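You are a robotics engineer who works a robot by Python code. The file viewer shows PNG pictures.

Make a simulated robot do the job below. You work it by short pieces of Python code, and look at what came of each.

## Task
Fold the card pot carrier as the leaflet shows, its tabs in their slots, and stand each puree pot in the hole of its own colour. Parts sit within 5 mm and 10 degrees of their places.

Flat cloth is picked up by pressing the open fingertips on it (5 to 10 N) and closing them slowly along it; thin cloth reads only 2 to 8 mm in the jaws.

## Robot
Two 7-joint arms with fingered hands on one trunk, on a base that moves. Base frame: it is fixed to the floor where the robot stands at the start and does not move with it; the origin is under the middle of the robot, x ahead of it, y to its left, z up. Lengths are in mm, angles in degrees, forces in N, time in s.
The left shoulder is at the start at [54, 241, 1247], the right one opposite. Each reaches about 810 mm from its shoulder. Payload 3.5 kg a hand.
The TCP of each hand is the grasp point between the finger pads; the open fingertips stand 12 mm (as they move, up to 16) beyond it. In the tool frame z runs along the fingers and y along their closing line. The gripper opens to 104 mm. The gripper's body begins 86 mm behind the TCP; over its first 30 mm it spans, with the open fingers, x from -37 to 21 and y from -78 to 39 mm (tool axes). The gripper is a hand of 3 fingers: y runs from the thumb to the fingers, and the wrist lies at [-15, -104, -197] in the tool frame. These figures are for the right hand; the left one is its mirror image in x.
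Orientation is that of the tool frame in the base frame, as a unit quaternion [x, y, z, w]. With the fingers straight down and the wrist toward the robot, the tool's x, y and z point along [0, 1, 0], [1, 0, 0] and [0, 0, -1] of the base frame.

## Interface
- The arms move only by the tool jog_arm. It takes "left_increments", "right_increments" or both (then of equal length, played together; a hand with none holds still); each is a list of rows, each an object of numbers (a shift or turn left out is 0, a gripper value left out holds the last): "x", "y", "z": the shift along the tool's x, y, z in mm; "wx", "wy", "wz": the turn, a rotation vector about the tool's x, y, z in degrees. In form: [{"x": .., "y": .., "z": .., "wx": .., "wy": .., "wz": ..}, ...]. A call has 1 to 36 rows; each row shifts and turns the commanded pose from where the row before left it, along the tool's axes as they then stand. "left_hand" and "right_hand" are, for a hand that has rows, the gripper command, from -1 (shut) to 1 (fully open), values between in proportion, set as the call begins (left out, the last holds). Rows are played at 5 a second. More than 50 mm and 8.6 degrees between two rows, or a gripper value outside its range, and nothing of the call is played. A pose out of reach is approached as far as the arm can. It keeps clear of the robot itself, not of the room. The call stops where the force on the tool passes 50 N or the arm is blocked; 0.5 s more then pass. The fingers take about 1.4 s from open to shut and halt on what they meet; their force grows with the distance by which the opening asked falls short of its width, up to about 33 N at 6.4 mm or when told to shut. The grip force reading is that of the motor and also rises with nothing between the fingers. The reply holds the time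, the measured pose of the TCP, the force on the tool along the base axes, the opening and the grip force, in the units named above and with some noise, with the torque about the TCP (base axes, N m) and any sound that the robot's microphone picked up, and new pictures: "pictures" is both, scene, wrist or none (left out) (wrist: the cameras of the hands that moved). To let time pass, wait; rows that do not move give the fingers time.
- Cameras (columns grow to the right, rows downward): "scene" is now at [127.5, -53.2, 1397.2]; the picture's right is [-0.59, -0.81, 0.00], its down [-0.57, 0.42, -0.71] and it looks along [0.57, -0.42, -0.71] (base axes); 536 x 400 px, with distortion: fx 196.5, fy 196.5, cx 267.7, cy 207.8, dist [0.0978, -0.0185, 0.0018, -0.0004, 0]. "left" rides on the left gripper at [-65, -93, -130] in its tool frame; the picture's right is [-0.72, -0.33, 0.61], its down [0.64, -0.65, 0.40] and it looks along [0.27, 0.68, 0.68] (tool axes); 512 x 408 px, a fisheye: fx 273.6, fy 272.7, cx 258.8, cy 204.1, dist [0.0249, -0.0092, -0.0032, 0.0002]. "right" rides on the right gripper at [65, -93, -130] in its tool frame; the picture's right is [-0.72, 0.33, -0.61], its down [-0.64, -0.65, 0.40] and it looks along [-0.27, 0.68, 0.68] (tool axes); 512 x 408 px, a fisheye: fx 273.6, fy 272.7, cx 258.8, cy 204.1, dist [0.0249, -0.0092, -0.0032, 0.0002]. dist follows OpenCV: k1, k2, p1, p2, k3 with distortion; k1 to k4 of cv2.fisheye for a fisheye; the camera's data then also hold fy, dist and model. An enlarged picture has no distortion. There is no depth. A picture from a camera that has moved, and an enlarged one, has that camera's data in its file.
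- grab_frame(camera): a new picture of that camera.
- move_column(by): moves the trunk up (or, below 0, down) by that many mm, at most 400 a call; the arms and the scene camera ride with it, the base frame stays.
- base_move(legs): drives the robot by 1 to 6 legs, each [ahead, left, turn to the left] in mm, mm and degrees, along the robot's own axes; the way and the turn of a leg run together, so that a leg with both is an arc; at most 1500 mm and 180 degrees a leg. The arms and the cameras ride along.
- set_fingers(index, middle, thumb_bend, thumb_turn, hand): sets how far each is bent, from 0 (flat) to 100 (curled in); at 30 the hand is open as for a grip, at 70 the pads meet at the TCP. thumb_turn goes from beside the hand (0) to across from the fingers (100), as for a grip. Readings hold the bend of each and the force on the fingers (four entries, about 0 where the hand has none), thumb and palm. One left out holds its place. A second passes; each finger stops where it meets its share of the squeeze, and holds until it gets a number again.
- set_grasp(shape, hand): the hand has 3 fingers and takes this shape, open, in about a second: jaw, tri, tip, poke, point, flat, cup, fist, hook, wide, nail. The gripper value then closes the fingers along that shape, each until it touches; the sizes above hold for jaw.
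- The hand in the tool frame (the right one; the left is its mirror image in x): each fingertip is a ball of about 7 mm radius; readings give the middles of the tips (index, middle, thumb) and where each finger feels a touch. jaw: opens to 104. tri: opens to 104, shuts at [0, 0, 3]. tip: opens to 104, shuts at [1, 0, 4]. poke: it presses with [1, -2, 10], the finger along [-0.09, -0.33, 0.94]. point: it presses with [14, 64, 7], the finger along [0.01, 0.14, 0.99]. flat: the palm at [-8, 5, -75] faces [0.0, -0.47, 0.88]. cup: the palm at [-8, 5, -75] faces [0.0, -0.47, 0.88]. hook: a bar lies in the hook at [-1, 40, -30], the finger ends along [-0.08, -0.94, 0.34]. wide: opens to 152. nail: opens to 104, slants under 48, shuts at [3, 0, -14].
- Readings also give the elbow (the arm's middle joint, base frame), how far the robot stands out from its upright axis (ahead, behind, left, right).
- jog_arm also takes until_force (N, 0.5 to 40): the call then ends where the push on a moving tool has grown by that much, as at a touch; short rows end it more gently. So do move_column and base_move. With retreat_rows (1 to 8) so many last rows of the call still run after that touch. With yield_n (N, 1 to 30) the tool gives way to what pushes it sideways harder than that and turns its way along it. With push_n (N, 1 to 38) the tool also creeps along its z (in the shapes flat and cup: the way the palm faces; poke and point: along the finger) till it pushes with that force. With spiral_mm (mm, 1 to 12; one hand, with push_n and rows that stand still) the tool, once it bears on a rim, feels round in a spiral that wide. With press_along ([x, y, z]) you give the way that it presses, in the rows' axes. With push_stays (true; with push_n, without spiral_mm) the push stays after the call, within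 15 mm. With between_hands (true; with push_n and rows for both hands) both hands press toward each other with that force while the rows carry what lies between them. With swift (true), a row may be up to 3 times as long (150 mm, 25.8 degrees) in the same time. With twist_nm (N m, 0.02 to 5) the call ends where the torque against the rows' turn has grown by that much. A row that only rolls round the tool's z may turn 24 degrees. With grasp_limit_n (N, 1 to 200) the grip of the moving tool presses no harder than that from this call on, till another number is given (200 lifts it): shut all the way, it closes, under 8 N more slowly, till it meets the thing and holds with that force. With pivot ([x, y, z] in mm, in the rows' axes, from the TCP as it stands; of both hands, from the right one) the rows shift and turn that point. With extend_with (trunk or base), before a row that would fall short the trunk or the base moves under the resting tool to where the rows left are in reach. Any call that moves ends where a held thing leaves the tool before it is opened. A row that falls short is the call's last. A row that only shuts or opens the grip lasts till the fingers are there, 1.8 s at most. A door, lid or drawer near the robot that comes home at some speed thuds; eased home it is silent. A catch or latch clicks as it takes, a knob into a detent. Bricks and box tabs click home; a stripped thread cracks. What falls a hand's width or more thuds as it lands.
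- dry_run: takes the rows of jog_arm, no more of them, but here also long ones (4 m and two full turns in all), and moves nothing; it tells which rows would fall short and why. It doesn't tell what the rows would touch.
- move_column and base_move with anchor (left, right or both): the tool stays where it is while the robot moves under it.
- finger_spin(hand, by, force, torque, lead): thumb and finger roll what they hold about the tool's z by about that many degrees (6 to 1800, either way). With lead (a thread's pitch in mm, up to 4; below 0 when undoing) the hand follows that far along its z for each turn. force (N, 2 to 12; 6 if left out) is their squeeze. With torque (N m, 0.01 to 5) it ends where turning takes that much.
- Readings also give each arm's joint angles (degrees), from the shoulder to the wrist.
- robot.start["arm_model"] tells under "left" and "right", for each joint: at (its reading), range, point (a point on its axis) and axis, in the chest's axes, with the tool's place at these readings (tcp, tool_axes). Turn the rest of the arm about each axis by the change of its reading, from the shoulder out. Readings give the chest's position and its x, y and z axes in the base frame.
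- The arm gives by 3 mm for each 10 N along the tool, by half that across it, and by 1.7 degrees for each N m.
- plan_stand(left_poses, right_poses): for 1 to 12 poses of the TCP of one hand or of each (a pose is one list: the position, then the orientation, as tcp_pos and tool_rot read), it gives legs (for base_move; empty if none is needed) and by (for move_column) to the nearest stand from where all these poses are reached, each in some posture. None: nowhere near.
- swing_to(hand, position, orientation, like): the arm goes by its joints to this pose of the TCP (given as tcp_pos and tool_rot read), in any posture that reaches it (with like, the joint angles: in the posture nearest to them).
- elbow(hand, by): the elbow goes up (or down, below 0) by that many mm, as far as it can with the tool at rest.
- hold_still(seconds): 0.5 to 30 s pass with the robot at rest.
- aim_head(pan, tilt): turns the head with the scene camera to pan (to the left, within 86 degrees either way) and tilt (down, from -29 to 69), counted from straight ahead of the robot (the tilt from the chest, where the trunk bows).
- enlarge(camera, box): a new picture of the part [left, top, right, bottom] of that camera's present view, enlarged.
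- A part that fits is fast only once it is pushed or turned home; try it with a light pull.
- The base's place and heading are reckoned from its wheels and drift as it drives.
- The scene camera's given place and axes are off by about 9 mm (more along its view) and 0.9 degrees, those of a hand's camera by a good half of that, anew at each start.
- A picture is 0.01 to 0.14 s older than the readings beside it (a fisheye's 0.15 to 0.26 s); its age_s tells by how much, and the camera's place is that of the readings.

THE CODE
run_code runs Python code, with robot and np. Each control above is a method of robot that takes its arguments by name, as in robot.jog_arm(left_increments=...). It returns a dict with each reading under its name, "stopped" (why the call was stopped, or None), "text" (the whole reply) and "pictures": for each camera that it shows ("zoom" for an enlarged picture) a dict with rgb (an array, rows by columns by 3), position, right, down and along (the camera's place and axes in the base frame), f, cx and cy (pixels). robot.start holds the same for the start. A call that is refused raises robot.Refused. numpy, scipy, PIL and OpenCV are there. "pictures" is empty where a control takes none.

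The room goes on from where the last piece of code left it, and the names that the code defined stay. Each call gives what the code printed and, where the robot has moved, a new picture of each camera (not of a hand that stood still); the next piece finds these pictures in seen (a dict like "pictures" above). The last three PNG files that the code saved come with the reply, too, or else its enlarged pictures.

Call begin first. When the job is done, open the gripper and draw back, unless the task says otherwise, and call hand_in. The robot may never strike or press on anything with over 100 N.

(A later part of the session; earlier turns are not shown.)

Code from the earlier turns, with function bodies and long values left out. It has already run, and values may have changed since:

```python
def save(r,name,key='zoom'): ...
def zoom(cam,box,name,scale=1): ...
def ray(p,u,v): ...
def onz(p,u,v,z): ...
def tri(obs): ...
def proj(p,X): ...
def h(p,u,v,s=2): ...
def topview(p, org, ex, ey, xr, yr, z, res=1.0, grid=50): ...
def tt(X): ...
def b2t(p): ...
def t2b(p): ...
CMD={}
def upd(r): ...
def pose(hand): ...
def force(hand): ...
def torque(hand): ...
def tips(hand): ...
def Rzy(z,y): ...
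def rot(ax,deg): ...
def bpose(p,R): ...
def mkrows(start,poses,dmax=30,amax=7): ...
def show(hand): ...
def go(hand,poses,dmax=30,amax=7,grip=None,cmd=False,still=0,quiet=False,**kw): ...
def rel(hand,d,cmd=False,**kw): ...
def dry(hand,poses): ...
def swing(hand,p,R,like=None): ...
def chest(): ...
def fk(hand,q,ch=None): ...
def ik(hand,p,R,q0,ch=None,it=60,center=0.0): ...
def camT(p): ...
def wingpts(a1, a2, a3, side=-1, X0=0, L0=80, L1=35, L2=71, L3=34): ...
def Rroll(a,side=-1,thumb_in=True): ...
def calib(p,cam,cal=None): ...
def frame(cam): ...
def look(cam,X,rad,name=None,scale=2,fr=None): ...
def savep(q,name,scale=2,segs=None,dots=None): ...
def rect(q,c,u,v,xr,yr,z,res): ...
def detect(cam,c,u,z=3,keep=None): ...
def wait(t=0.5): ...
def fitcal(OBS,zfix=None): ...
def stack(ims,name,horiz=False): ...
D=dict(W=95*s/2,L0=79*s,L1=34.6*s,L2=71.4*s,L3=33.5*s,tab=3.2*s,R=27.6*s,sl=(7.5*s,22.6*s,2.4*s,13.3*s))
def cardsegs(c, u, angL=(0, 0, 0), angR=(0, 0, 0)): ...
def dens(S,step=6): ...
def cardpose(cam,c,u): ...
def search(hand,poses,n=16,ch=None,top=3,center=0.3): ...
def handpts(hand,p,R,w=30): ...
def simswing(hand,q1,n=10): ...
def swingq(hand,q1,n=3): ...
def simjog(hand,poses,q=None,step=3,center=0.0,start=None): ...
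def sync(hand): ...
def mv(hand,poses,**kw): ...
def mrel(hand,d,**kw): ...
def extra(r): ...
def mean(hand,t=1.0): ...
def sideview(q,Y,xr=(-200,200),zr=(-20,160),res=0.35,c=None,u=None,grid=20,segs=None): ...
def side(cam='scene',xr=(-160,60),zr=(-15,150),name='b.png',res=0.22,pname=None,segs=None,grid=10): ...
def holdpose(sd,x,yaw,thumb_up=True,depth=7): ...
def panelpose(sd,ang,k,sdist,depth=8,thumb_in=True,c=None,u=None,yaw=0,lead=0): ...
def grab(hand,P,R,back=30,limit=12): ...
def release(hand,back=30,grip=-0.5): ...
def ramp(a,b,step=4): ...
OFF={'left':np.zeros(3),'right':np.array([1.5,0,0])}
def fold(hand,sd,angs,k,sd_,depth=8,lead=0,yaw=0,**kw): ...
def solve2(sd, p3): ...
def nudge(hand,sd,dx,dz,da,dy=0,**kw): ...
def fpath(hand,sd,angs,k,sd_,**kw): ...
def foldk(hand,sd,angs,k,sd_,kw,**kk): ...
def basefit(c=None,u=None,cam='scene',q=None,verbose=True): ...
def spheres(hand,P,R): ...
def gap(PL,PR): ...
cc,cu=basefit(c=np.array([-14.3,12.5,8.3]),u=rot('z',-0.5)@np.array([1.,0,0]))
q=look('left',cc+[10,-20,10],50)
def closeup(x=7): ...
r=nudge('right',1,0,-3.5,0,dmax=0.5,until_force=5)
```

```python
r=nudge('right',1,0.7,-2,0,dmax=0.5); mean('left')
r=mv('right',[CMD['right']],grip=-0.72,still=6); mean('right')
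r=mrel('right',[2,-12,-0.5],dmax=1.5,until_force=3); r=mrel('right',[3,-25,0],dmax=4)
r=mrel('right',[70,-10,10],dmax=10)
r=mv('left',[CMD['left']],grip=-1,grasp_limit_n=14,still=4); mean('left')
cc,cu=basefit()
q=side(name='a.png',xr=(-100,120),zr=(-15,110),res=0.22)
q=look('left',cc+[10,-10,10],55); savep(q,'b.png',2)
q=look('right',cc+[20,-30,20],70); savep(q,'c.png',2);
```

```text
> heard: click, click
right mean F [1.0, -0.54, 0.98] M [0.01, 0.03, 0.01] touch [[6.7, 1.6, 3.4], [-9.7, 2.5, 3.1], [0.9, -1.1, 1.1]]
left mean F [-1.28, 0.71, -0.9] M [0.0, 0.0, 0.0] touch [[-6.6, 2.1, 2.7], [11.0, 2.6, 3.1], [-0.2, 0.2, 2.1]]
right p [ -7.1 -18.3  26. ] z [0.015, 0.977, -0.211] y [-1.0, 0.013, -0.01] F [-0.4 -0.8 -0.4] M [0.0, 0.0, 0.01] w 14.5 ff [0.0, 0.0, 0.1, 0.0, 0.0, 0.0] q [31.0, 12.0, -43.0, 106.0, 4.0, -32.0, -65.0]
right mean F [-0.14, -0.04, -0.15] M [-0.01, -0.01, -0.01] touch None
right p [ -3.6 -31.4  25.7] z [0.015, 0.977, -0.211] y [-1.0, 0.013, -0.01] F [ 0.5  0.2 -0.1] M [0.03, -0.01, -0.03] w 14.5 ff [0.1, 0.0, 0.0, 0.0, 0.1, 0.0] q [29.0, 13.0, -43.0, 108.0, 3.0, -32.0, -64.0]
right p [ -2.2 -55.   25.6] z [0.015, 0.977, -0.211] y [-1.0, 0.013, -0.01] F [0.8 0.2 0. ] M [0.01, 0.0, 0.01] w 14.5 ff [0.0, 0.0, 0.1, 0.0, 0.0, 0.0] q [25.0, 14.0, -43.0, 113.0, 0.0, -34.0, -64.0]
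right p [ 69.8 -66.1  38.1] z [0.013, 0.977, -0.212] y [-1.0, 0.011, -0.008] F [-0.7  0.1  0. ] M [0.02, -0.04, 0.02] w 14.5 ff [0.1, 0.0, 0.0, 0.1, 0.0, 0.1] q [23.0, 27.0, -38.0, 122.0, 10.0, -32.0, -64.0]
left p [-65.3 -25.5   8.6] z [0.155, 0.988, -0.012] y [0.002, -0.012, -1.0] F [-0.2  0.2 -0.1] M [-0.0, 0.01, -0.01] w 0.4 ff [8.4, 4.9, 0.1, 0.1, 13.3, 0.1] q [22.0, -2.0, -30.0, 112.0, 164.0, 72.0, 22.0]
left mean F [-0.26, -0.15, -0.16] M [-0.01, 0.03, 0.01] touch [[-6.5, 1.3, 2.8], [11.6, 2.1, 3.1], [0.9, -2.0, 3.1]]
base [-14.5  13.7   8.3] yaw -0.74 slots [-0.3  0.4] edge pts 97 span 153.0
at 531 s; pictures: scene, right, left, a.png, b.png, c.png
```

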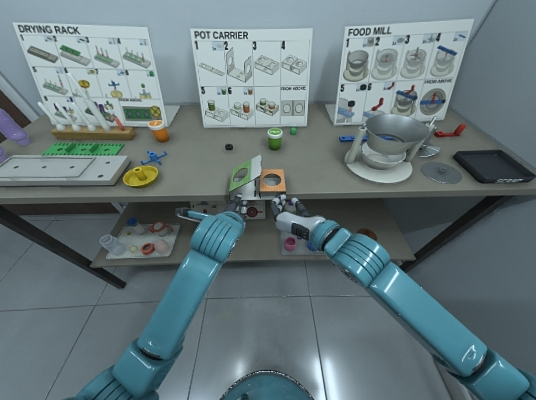

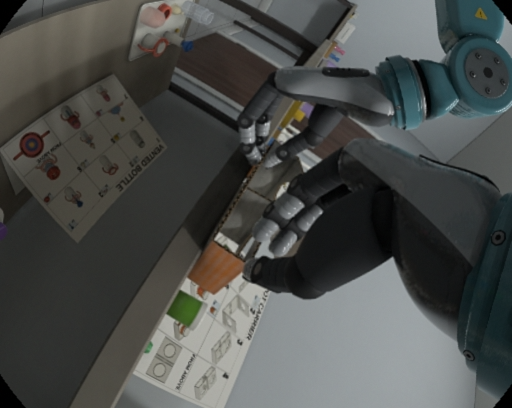

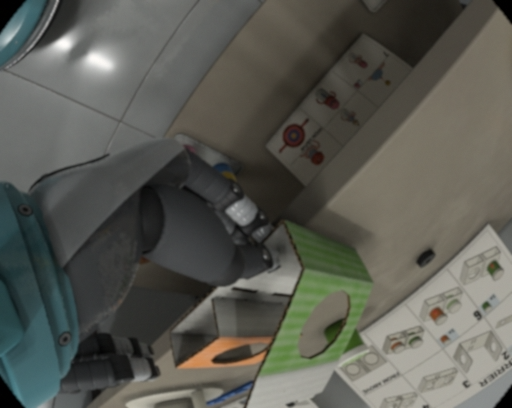

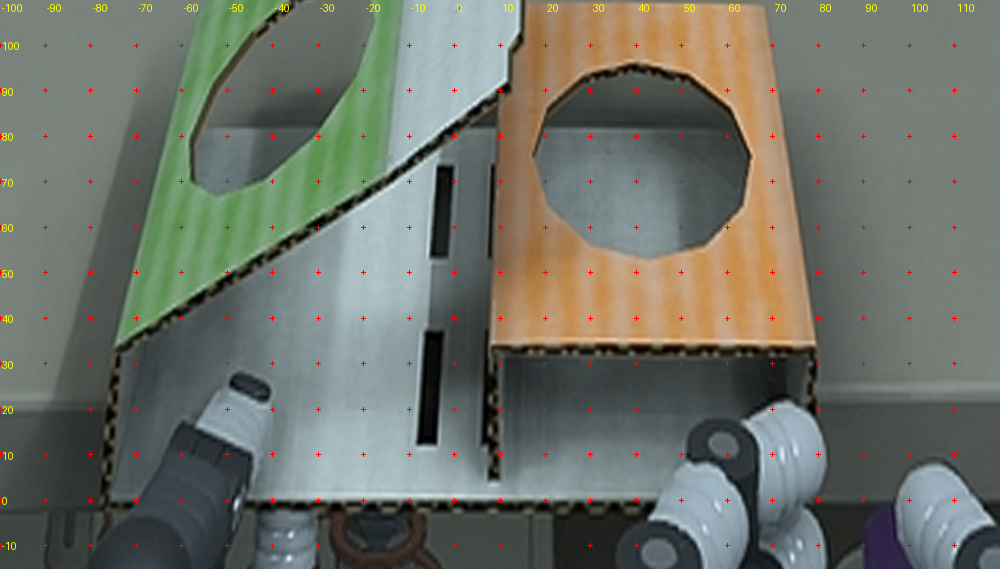

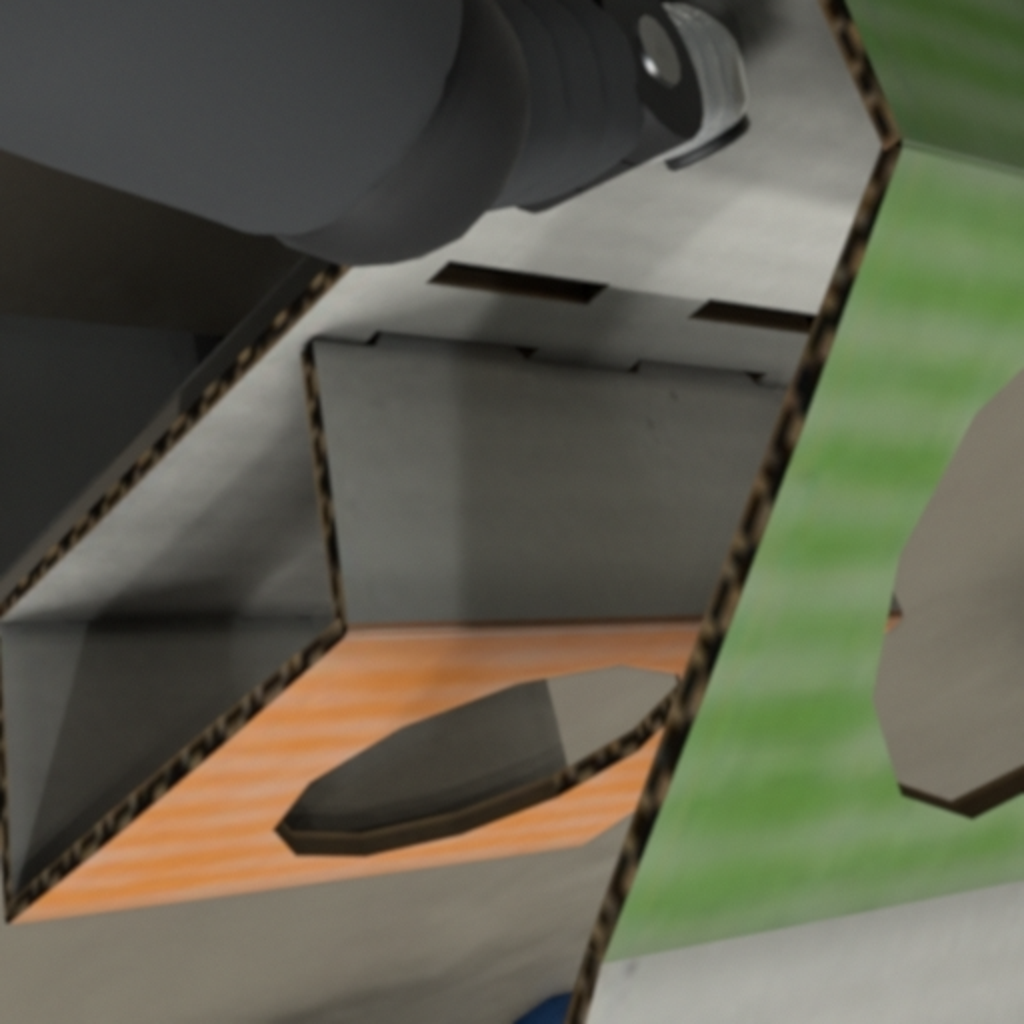

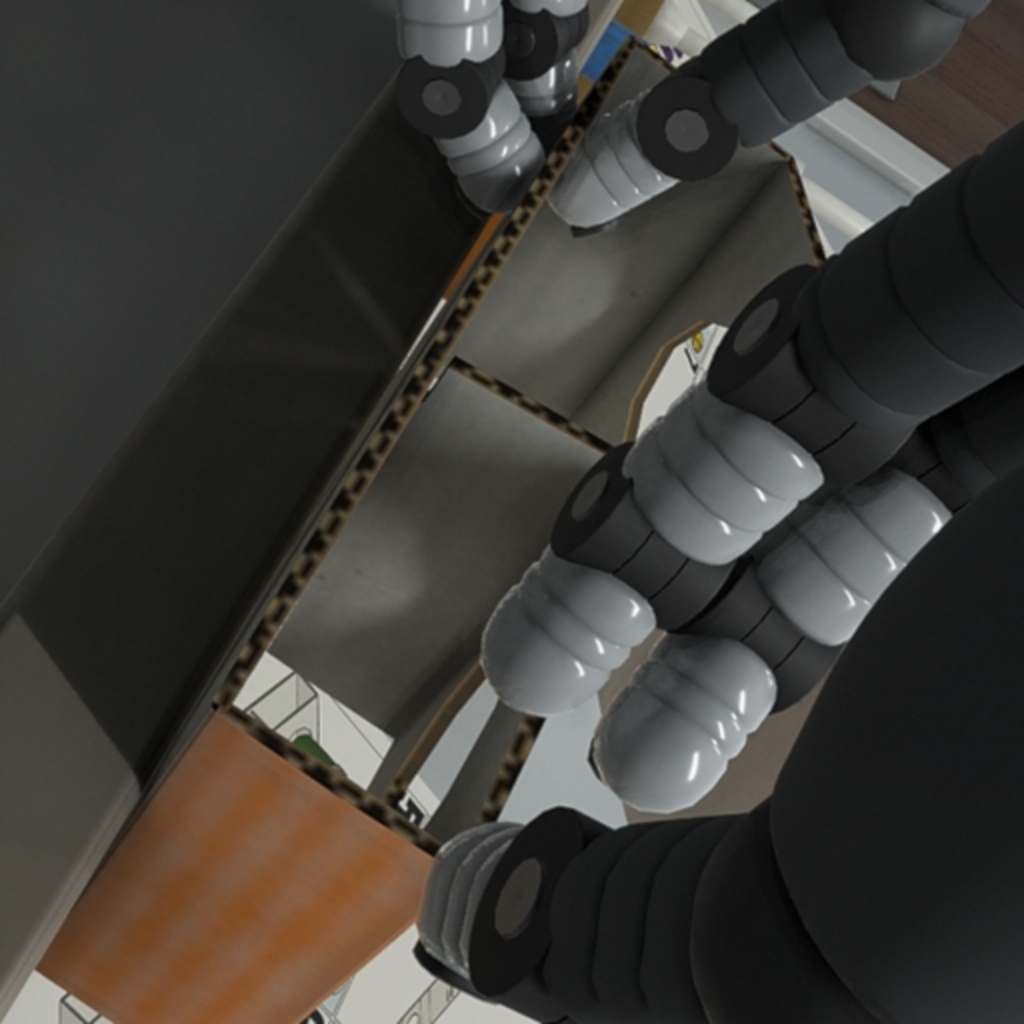

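```python
import inspect
print(D, OFF, cc, cu)
show('left'); show('right')
```

```text
{'W': np.float64(46.235007861092114), 'L0': np.float64(76.89611833739531), 'L1': np.float64(33.678553094606045), 'L2': np.float64(69.49851707962057), 'L3': np.float64(32.607847649401805), 'tab': np.float64(3.114779476957785), 'R': np.float64(26.864972988760893), 'sl': (np.float64(7.300264399119808), np.float64(21.998130056014354), np.float64(2.3360846077183384), np.float64(12.945802201105794))} {'left': array([0., 0., 0.]), 'right': array([ 3. ,  1. , -0.5])} [-14.5  13.7   8.3] [ 1. -0.  0.]
left p [-65.3 -25.5   8.6] z [0.155, 0.988, -0.012] y [0.002, -0.012, -1.0] F [-0.3  1.  -0.3] M [-0.01, 0.03, 0.01] w 0.3 ff [8.5, 4.9, 0.1, 0.0, 13.4, 0.0] q [22.0, -2.0, -30.0, 112.0, 164.0, 72.0, 22.0]
right p [ 69.4 -65.9  38.2] z [0.014, 0.977, -0.212] y [-1.0, 0.013, -0.007] F [-0.2 -1.2  0.1] M [0.07, 0.02, 0.0] w 14.5 ff [0.1, 0.0, 0.1, 0.0, 0.0, 0.1] q [23.0, 27.0, -38.0, 122.0, 10.0, -32.0, -64.0]
at 531 s; pictures: none, as the robot has not moved
```

```python
q=side(name='a.png',xr=(-130,110),zr=(-20,130),pname='b.png')
```

```text
at 531 s; pictures: a.png, b.png
```

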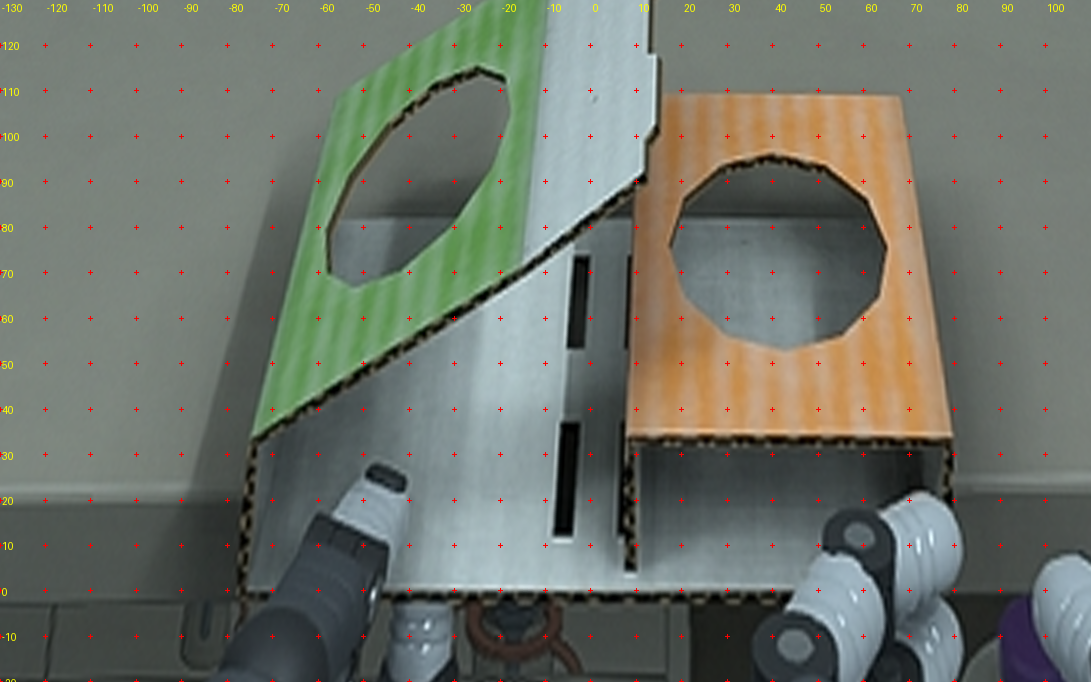

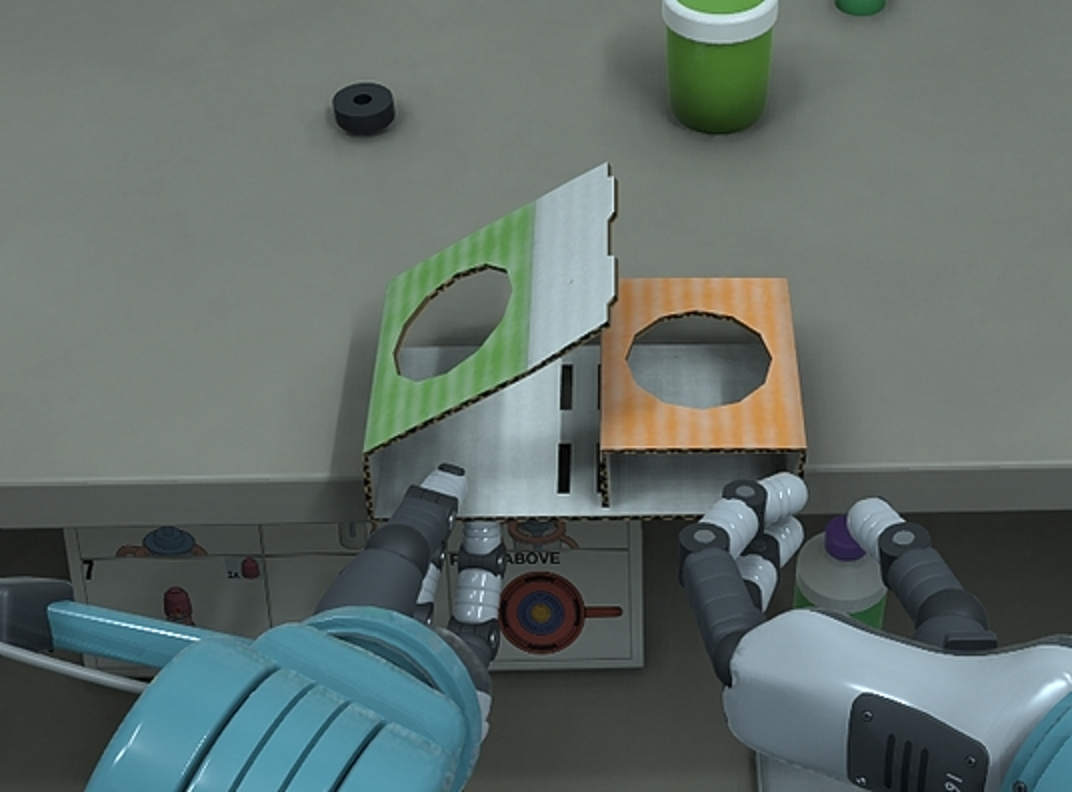

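```python
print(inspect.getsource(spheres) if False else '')
Rh=Rzy([0,0,-1],[-0.65,0.76,0])
cv=np.cross([0,0,1],cu)
Ph=cc+56*cu+31*cv+[0,0,35+11]
p,R=pose('right')
path=[(np.array([120,-95,90.]),R),(np.array([125,-40,130.]),Rzy([0,0.6,-0.8],[-1,0,0])),(np.array([100,30,120.]),Rzy([0,0,-1],[-0.85,0.52,0])),(Ph+[0,0,30],Rh),(Ph,Rh)]
r=dry('right',path)
simjog('right',path)
for a in [(96,50,0),(96,50,40),(96,50,80),(96,50,110),(90,70,110),(90,80,110)]:
    P,R=panelpose(-1,a,2,18,depth=10,yaw=12)
    print(a,P,gap((P,R),(Ph,Rh)))
print([gap(pose('left'),x) for x in path])
try:
    search('left',[panelpose(-1,a,2,18,depth=10,yaw=12) for a in [(96,50,0),(96,50,30),(96,50,60),(96,50,90),(96,50,115),(96,75,115)]])
except Exception as e: print(e)
```

```text
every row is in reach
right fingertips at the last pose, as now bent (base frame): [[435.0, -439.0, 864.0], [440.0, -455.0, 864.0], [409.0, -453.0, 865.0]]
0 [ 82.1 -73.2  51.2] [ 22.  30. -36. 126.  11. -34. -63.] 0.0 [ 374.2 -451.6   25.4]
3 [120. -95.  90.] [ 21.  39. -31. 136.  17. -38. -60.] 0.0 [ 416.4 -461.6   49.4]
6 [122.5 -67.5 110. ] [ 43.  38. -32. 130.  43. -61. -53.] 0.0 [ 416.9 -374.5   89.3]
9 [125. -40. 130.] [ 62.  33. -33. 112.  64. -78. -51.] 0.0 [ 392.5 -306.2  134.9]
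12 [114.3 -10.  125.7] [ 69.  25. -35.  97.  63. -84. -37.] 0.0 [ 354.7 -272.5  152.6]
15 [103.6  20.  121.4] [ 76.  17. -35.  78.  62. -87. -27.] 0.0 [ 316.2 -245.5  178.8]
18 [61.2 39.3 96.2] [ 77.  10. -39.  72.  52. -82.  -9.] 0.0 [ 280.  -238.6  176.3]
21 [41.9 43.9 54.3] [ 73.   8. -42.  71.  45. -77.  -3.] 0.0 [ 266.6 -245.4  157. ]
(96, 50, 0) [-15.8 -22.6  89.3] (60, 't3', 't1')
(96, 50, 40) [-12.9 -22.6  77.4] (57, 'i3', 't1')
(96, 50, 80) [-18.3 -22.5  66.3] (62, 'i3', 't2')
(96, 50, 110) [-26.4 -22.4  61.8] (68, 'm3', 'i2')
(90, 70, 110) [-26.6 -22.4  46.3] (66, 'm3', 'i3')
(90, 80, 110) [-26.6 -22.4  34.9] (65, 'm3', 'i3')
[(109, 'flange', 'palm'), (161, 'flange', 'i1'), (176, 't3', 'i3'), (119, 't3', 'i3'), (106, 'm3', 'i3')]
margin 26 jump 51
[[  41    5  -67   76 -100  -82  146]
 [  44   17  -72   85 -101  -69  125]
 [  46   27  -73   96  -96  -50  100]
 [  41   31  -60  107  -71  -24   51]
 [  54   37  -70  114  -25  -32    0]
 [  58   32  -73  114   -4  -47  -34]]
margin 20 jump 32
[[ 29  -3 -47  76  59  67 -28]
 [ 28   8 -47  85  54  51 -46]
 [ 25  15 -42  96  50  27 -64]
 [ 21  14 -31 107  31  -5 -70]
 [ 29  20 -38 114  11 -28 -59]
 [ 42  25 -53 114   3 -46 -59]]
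at 531 s; pictures: scene
```

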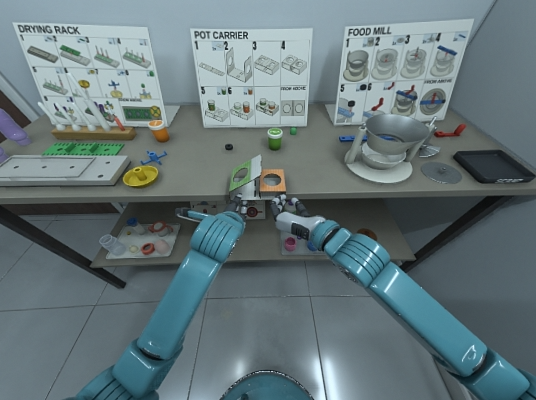

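```python
sync('right')
r=mv('right',path[:-1],dmax=20,amax=7,grip=-0.95)
wait(); show('right'); print(tips('right'))
q=look('scene',cc+[20,0,50],120); savep(q,'a.png',2)
q=look('right',cc+[10,0,30],90); savep(q,'b.png',2)
```

```text
right p [43.6 42.9 82.9] z [0.001, 0.006, -1.0] y [-0.649, 0.761, 0.004] F [-0.1  0.3 -0.5] M [-0.02, -0.02, 0.01] w 3.7 ff [0.0, 0.0, 0.0, 0.0, 0.0, 0.0] q [75.0, 8.0, -41.0, 72.0, 46.0, -80.0, -2.0]
right p [44.  42.9 82.8] z [0.001, 0.004, -1.0] y [-0.649, 0.761, 0.002] F [0.8 0.5 0. ] M [-0.01, 0.03, -0.04] w 3.7 ff [0.0, 0.0, 0.0, 0.1, 0.1, 0.0] q [75.0, 8.0, -40.0, 72.0, 46.0, -80.0, -2.0]
[[33.9 45.2 78.6]
 [47.5 55.6 79. ]
 [49.9 36.5 80.3]]
at 537 s; pictures: scene, right, a.png, b.png
```

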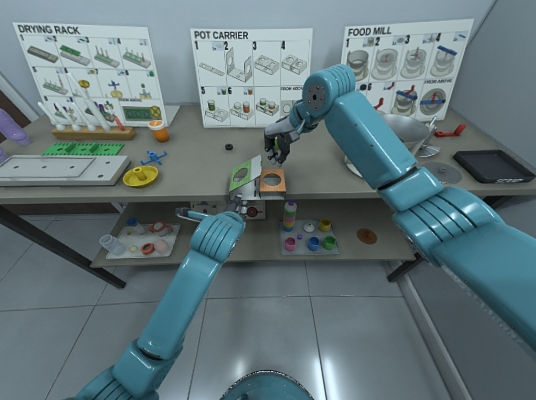

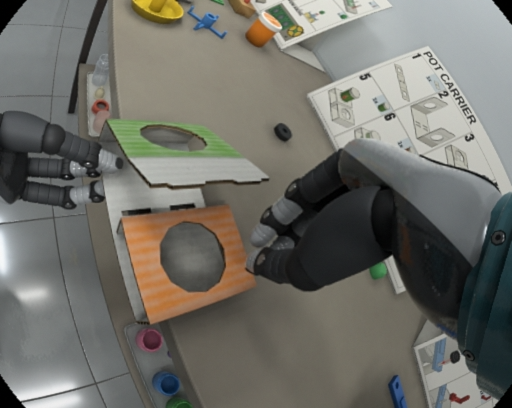

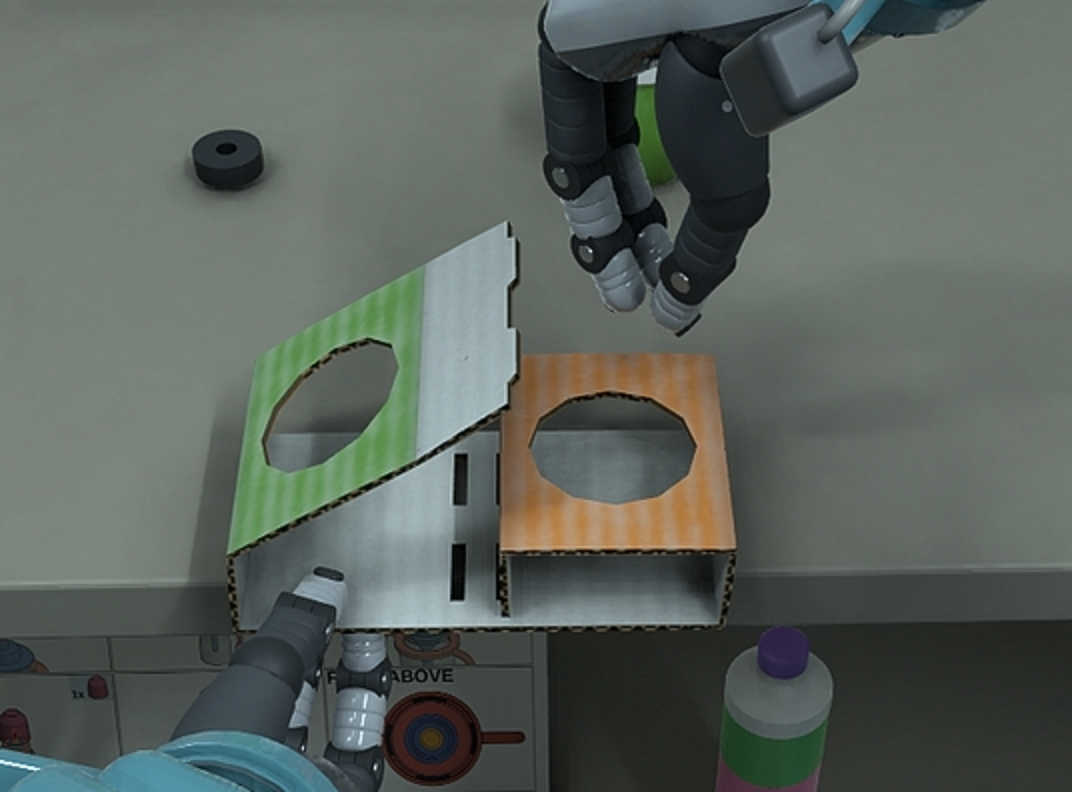

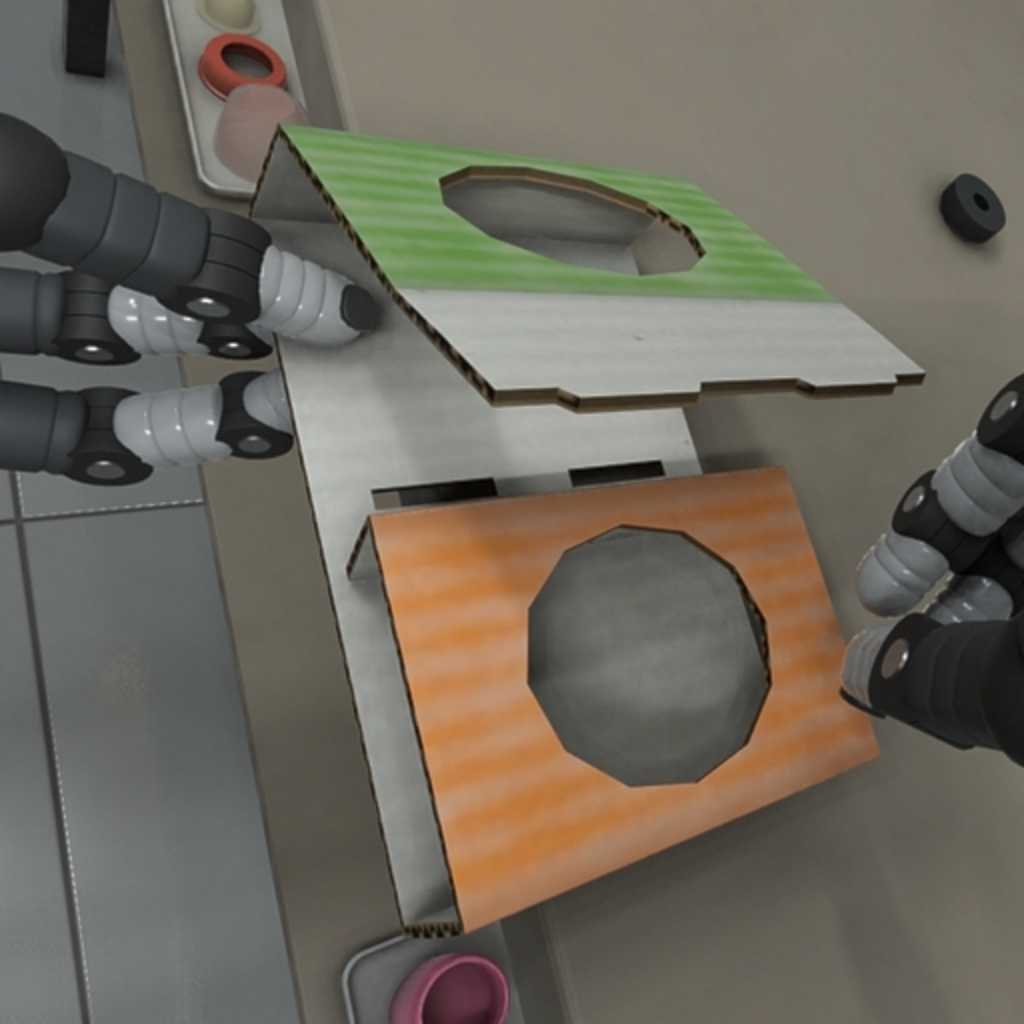

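```python
Ph2=Ph+[4,0,0]
r=mv('right',[(Ph2+[0,0,6],Rh)],dmax=8,until_force=3,quiet=True); show('right')
r=mv('right',[(Ph2+[0,0,-5],Rh)],dmax=1.0,until_force=2); 
r=upd(robot.jog_arm(right_increments=[{}]*6,push_n=7,push_stays=True)); extra(r); show('right'); mean('right'); show('left')
print(tips('right'))
q=look('scene',cc+[20,0,50],120); savep(q,'a.png',2)
q=look('right',cc+[10,0,30],90); savep(q,'b.png',2)
```

```text
right p [46.9 42.8 58.9] z [0.003, 0.005, -1.0] y [-0.649, 0.761, 0.002] F [ 0.7 -0.2 -0.5] M [0.0, -0.03, 0.0] w 3.7 ff [0.0, 0.0, 0.0, 0.0, 0.0, 0.0] q [73.0, 9.0, -41.0, 72.0, 45.0, -78.0, -3.0]
STOPPED: stopped in row 8 (right hand): the force on the tool changed by as much as was asked; the commanded pose now lies on the row's line, as far along as the tool got
right p [44.7 43.1 54.6] z [0.001, 0.004, -1.0] y [-0.649, 0.761, 0.002] F [ 0.6 -0.4 -0.1] M [0.01, 0.0, 0.01] w 3.7 ff [0.6, 0.0, 0.1, 0.0, 0.0, 0.1] q [72.0, 8.0, -41.0, 72.0, 45.0, -77.0, -3.0]
  > right_still pressing with: 7
right p [45.6 43.1 54.5] z [-0.001, 0.006, -1.0] y [-0.65, 0.76, 0.005] F [-1.6 -0.1  7.3] M [-0.14, -0.01, 0.01] w 0.2 ff [0.1, 0.0, 0.0, 0.0, 7.6, 0.1] q [72.0, 8.0, -41.0, 72.0, 45.0, -77.0, -3.0]
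right mean F [-0.77, 0.39, 6.7] M [-0.0, 0.03, -0.01] touch [[11.0, 8.4, 11.7], [-7.5, 5.3, 12.2], [4.5, -12.8, 11.5]]
left p [-65.4 -25.9   8.7] z [0.154, 0.988, -0.011] y [0.0, -0.011, -1.0] F [ 0.7  0.5 -0.8] M [0.01, 0.05, -0.02] w 0.8 ff [7.8, 5.4, 0.0, 0.0, 12.1, 0.0] q [22.0, -2.0, -30.0, 112.0, 164.0, 72.0, 22.0]
[[34.3 45.3 48.7]
 [47.7 55.6 50. ]
 [49.9 36.6 50.9]]
at 543 s; pictures: scene, right, a.png, b.png
```

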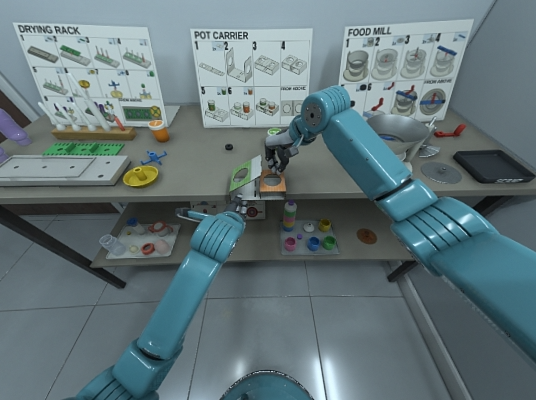

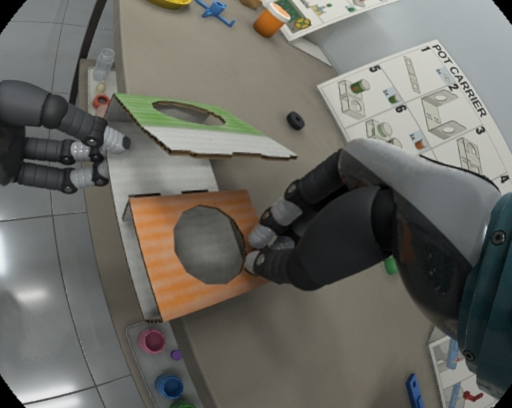

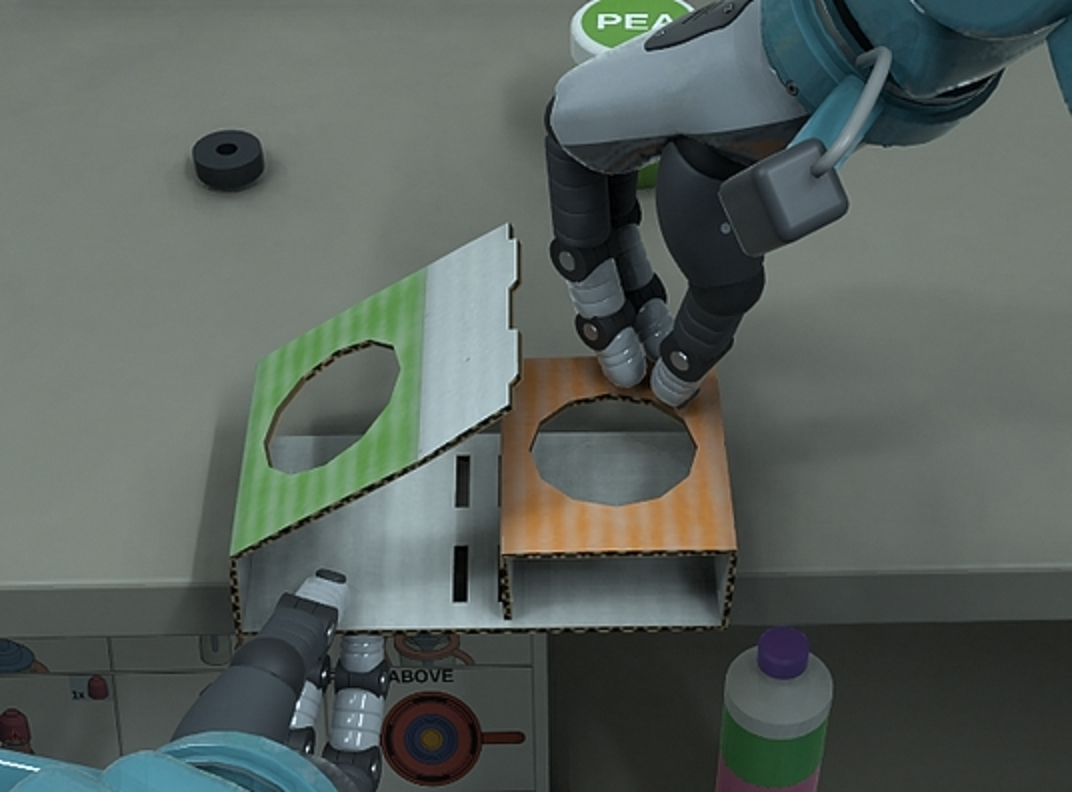

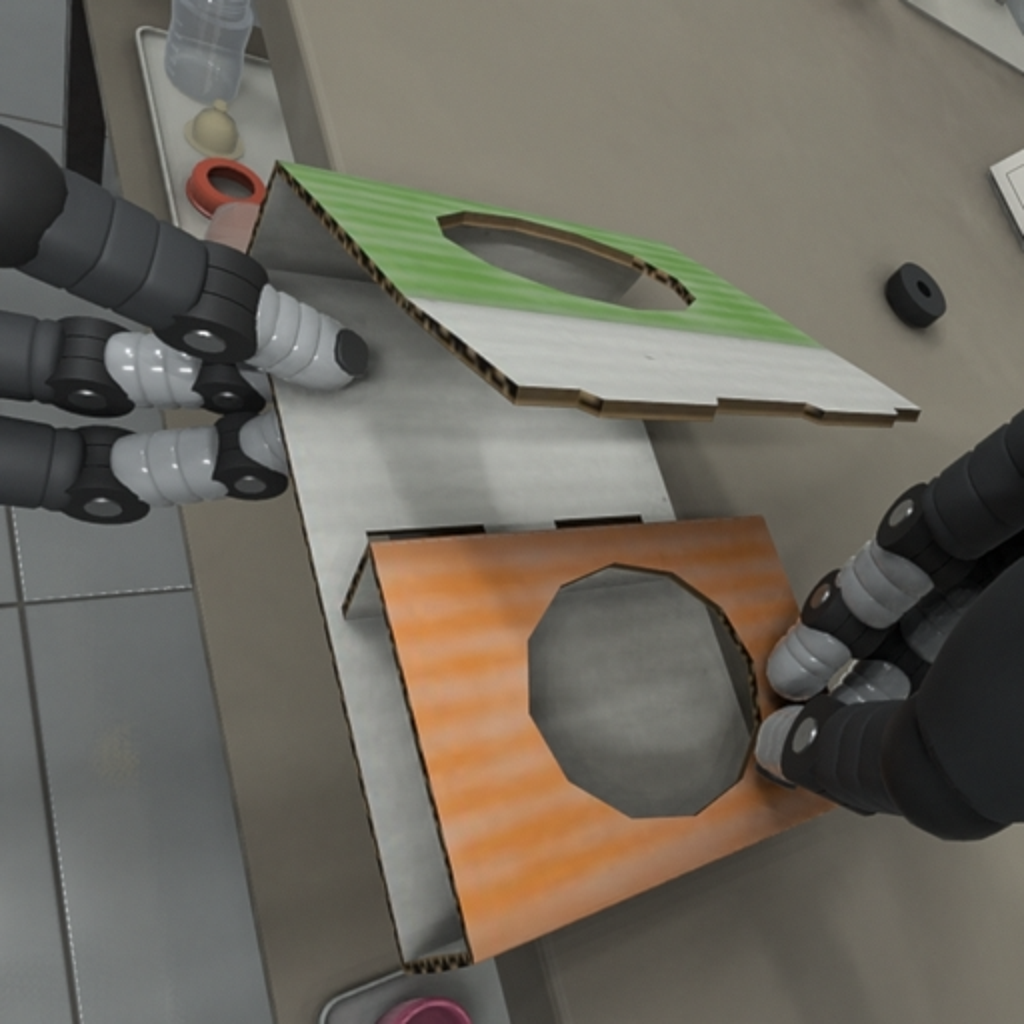

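```python
CMD['left']=pose('left')
r=mv('left',[CMD['left']],grip=-0.55,still=5); print(tips('left'))
P,R=CMD['left']; r=mv('left',[(P-40*R[:,2],R)],dmax=4,until_force=3)
mean('right'); show('left')
cc,cu=basefit()
q=side(name='a.png',xr=(-130,110),zr=(-20,130),pname='b.png')
```

```text
> right_still pressing with: 7
left p [-65.4 -26.    9.1] z [0.153, 0.988, -0.01] y [0.001, -0.01, -1.0] F [ 0.4 -0.9 -0.8] M [-0.03, 0.01, -0.01] w 23.3 ff [0.0, 0.1, 0.1, 0.0, 0.1, 0.0] q [22.0, -2.0, -30.0, 112.0, 164.0, 72.0, 22.0]
[[-70.5 -21.8 -10.4]
 [-54.6 -24.   -8.9]
 [-65.4 -22.8  28.4]]
  > right_still pressing with: 7
left p [-71.1 -66.2   9.2] z [0.154, 0.988, -0.011] y [0.0, -0.011, -1.0] F [-0.6  0.4  0.1] M [0.01, -0.07, 0.02] w 23.3 ff [0.0, 0.0, 0.1, 0.0, 0.0, 0.0] q [16.0, -0.0, -32.0, 120.0, 161.0, 74.0, 22.0]
right mean F [-0.47, 0.15, 6.56] M [-0.08, -0.04, 0.0] touch [None, None, [4.0, -7.9, 10.2]]
left p [-70.9 -65.9   9.5] z [0.153, 0.988, -0.01] y [0.001, -0.01, -1.0] F [0.6 1.4 0.6] M [-0.02, -0.01, 0.0] w 23.3 ff [0.0, 0.0, 0.0, 0.1, 0.1, 0.0] q [16.0, -0.0, -32.0, 120.0, 161.0, 74.0, 22.0]
base [-15.5  14.7   8.3] yaw 0.13 slots [-0.7 -1.3] edge pts 147 span 150.0
at 550 s; pictures: scene, left, a.png, b.png
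```

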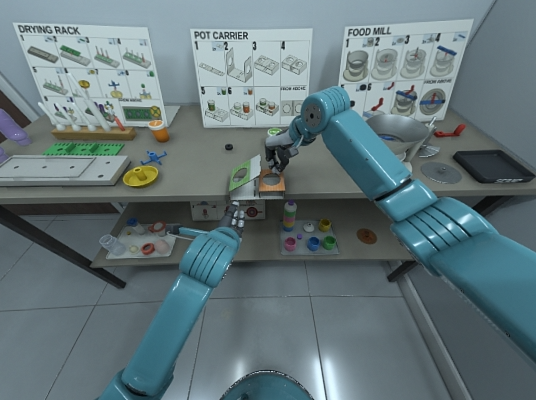

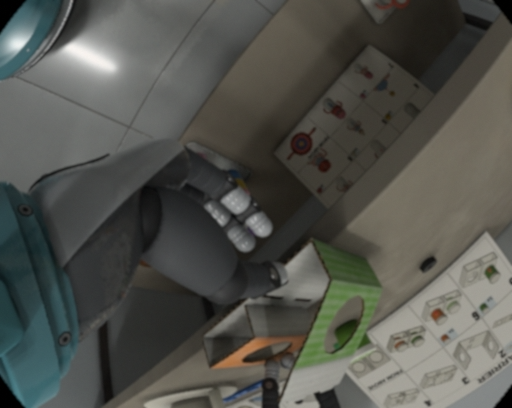

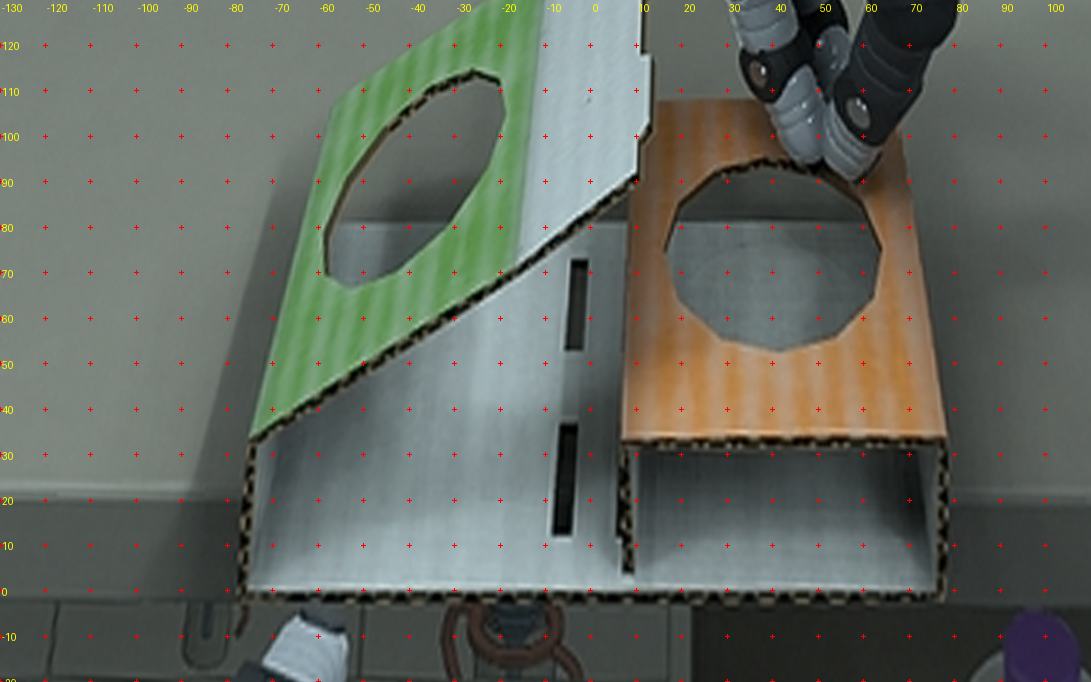

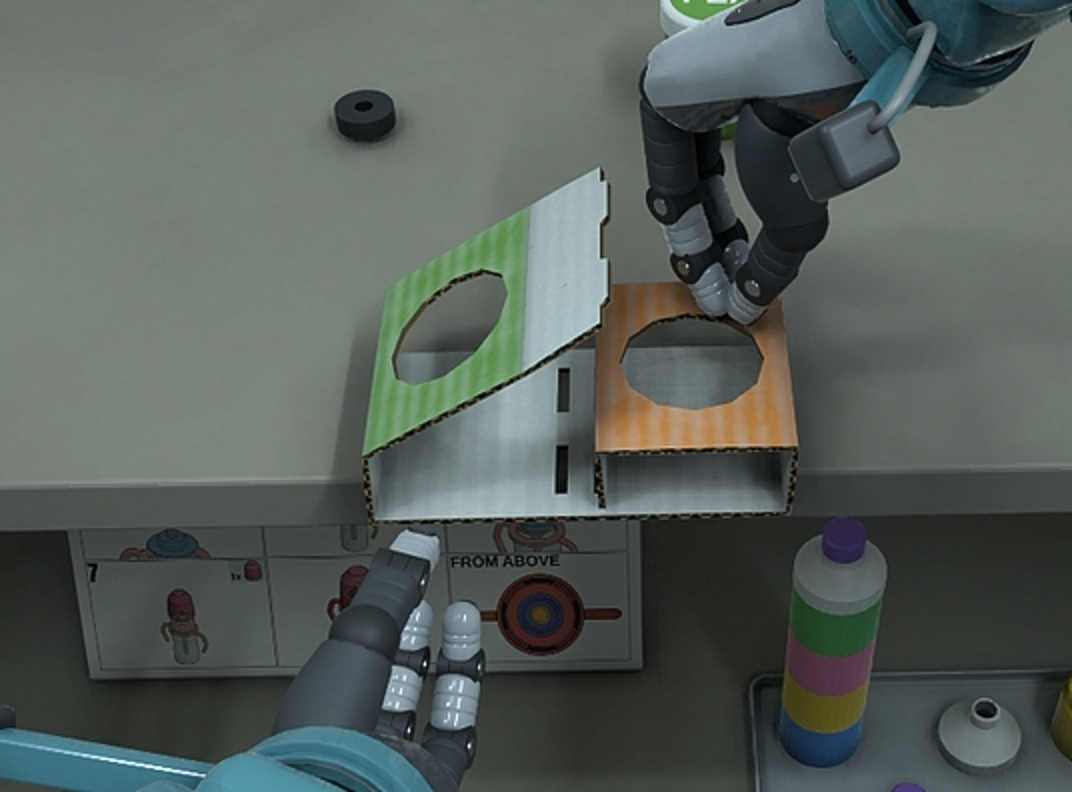

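```python
print(solve2(-1,(-16.5,70.3)))
A0=(95,51,0)
kwL=dict(depth=10,yaw=12)
Pf,Rf=panelpose(-1,A0,2,18,**kwL); print(Pf,Rf[:,2],Rf[:,1])
sync('left'); p,R=CMD['left']
path=[(np.array([-65,-75,25.]),Rroll(20)),(np.array([-55,-75,45.]),Rroll(60)),(np.array([-40,-72,65.]),Rroll(100)),(Pf-35*Rf[:,2],Rf)]
r=dry('left',path); simjog('left',path)
print([gap(x,pose('right')) for x in path])
if 'every row' in r['text']:
    r=mv('left',path,dmax=15,amax=7,grip=-0.5); sync('left'); show('left'); mean('right')
q=side(name='a.png',xr=(-100,70),zr=(-10,130),res=0.16,pname='b.png',segs=cardsegs(cc,cu,A0,None))
q=look('left',Pf,60); savep(q,'c.png',2,segs=cardsegs(cc,cu,A0,None),dots=[Pf])
```

```text
[93.9 52.9]
[-16.9 -21.5  89.4] [0.2 1.  0.1] [-0.6 -0.   0.8]
every row is in reach
left fingertips at the last pose, as now bent (base frame): [[364.0, -348.0, 919.0], [373.0, -337.0, 909.0], [358.0, -363.0, 884.0]]
0 [-69.5 -68.2  13.4] [ 16.  -2. -35. 119. 154.  78.  22.] 0.0 [-216.1 -464.9  -10.6]
3 [-65. -75.  25.] [ 19.  -6. -42. 113. 135.  86.  22.] 0.0 [-189.9 -453.    -5.1]
6 [-60. -75.  35.] [ 24.  -7. -49. 106. 124.  93.  14.] 0.0 [-185.4 -432.4    0.3]
9 [-55. -75.  45.] [ 28.  -6. -55.  98. 115.  98.   4.] 0.0 [-185.1 -414.3    5.8]
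12 [-47.5 -73.5  55. ] [ 32.  -5. -60.  91. 107. 102.  -6.] 0.0 [-187.2 -397.4   11.5]
15 [-40. -72.  65.] [ 35.  -4. -65.  86. 101. 103. -19.] 0.0 [-195.2 -382.8   16.2]
18 [-32.6 -65.   73.7] [ 39.   1. -71.  82.  94. 100. -26.] 0.0 [-220.  -366.7   20.9]
21 [-25.3 -58.1  82.4] [ 43.   8. -77.  82.  88.  95. -35.] 0.0 [-251.7 -350.    29.5]
22 [-22.8 -55.7  85.3] [ 44.  10. -79.  82.  87.  92. -38.] 0.0 [-263.7 -344.2   33.8]
[(134, 'flange', 'cam'), (98, 'cam', 'cam'), (100, 'cam', 'cam'), (87, 't3', 't1')]
  > right_still pressing with: 7
left p [-21.1 -55.3  84.3] z [0.167, 0.979, 0.116] y [-0.554, -0.004, 0.832] F [ 0.3 -0.4  0.5] M [-0.06, -0.04, 0.02] w 27.2 ff [0.0, 0.0, 0.0, 0.0, 0.0, 0.0] q [44.0, 10.0, -78.0, 82.0, 86.0, 92.0, -38.0]
left p [-21.2 -55.3  84. ] z [0.171, 0.979, 0.114] y [-0.555, -0.0, 0.832] F [ 0.   0.7 -0.1] M [-0.02, -0.03, 0.01] w 27.2 ff [0.0, 0.0, 0.1, 0.1, 0.1, 0.0] q [44.0, 10.0, -78.0, 82.0, 86.0, 92.0, -38.0]
right mean F [-0.42, 1.03, 7.87] M [-0.03, 0.04, 0.0] touch [[8.9, 8.1, 11.7], None, [2.8, -10.8, 12.4]]
at 557 s; pictures: scene, left, a.png, b.png, c.png
```

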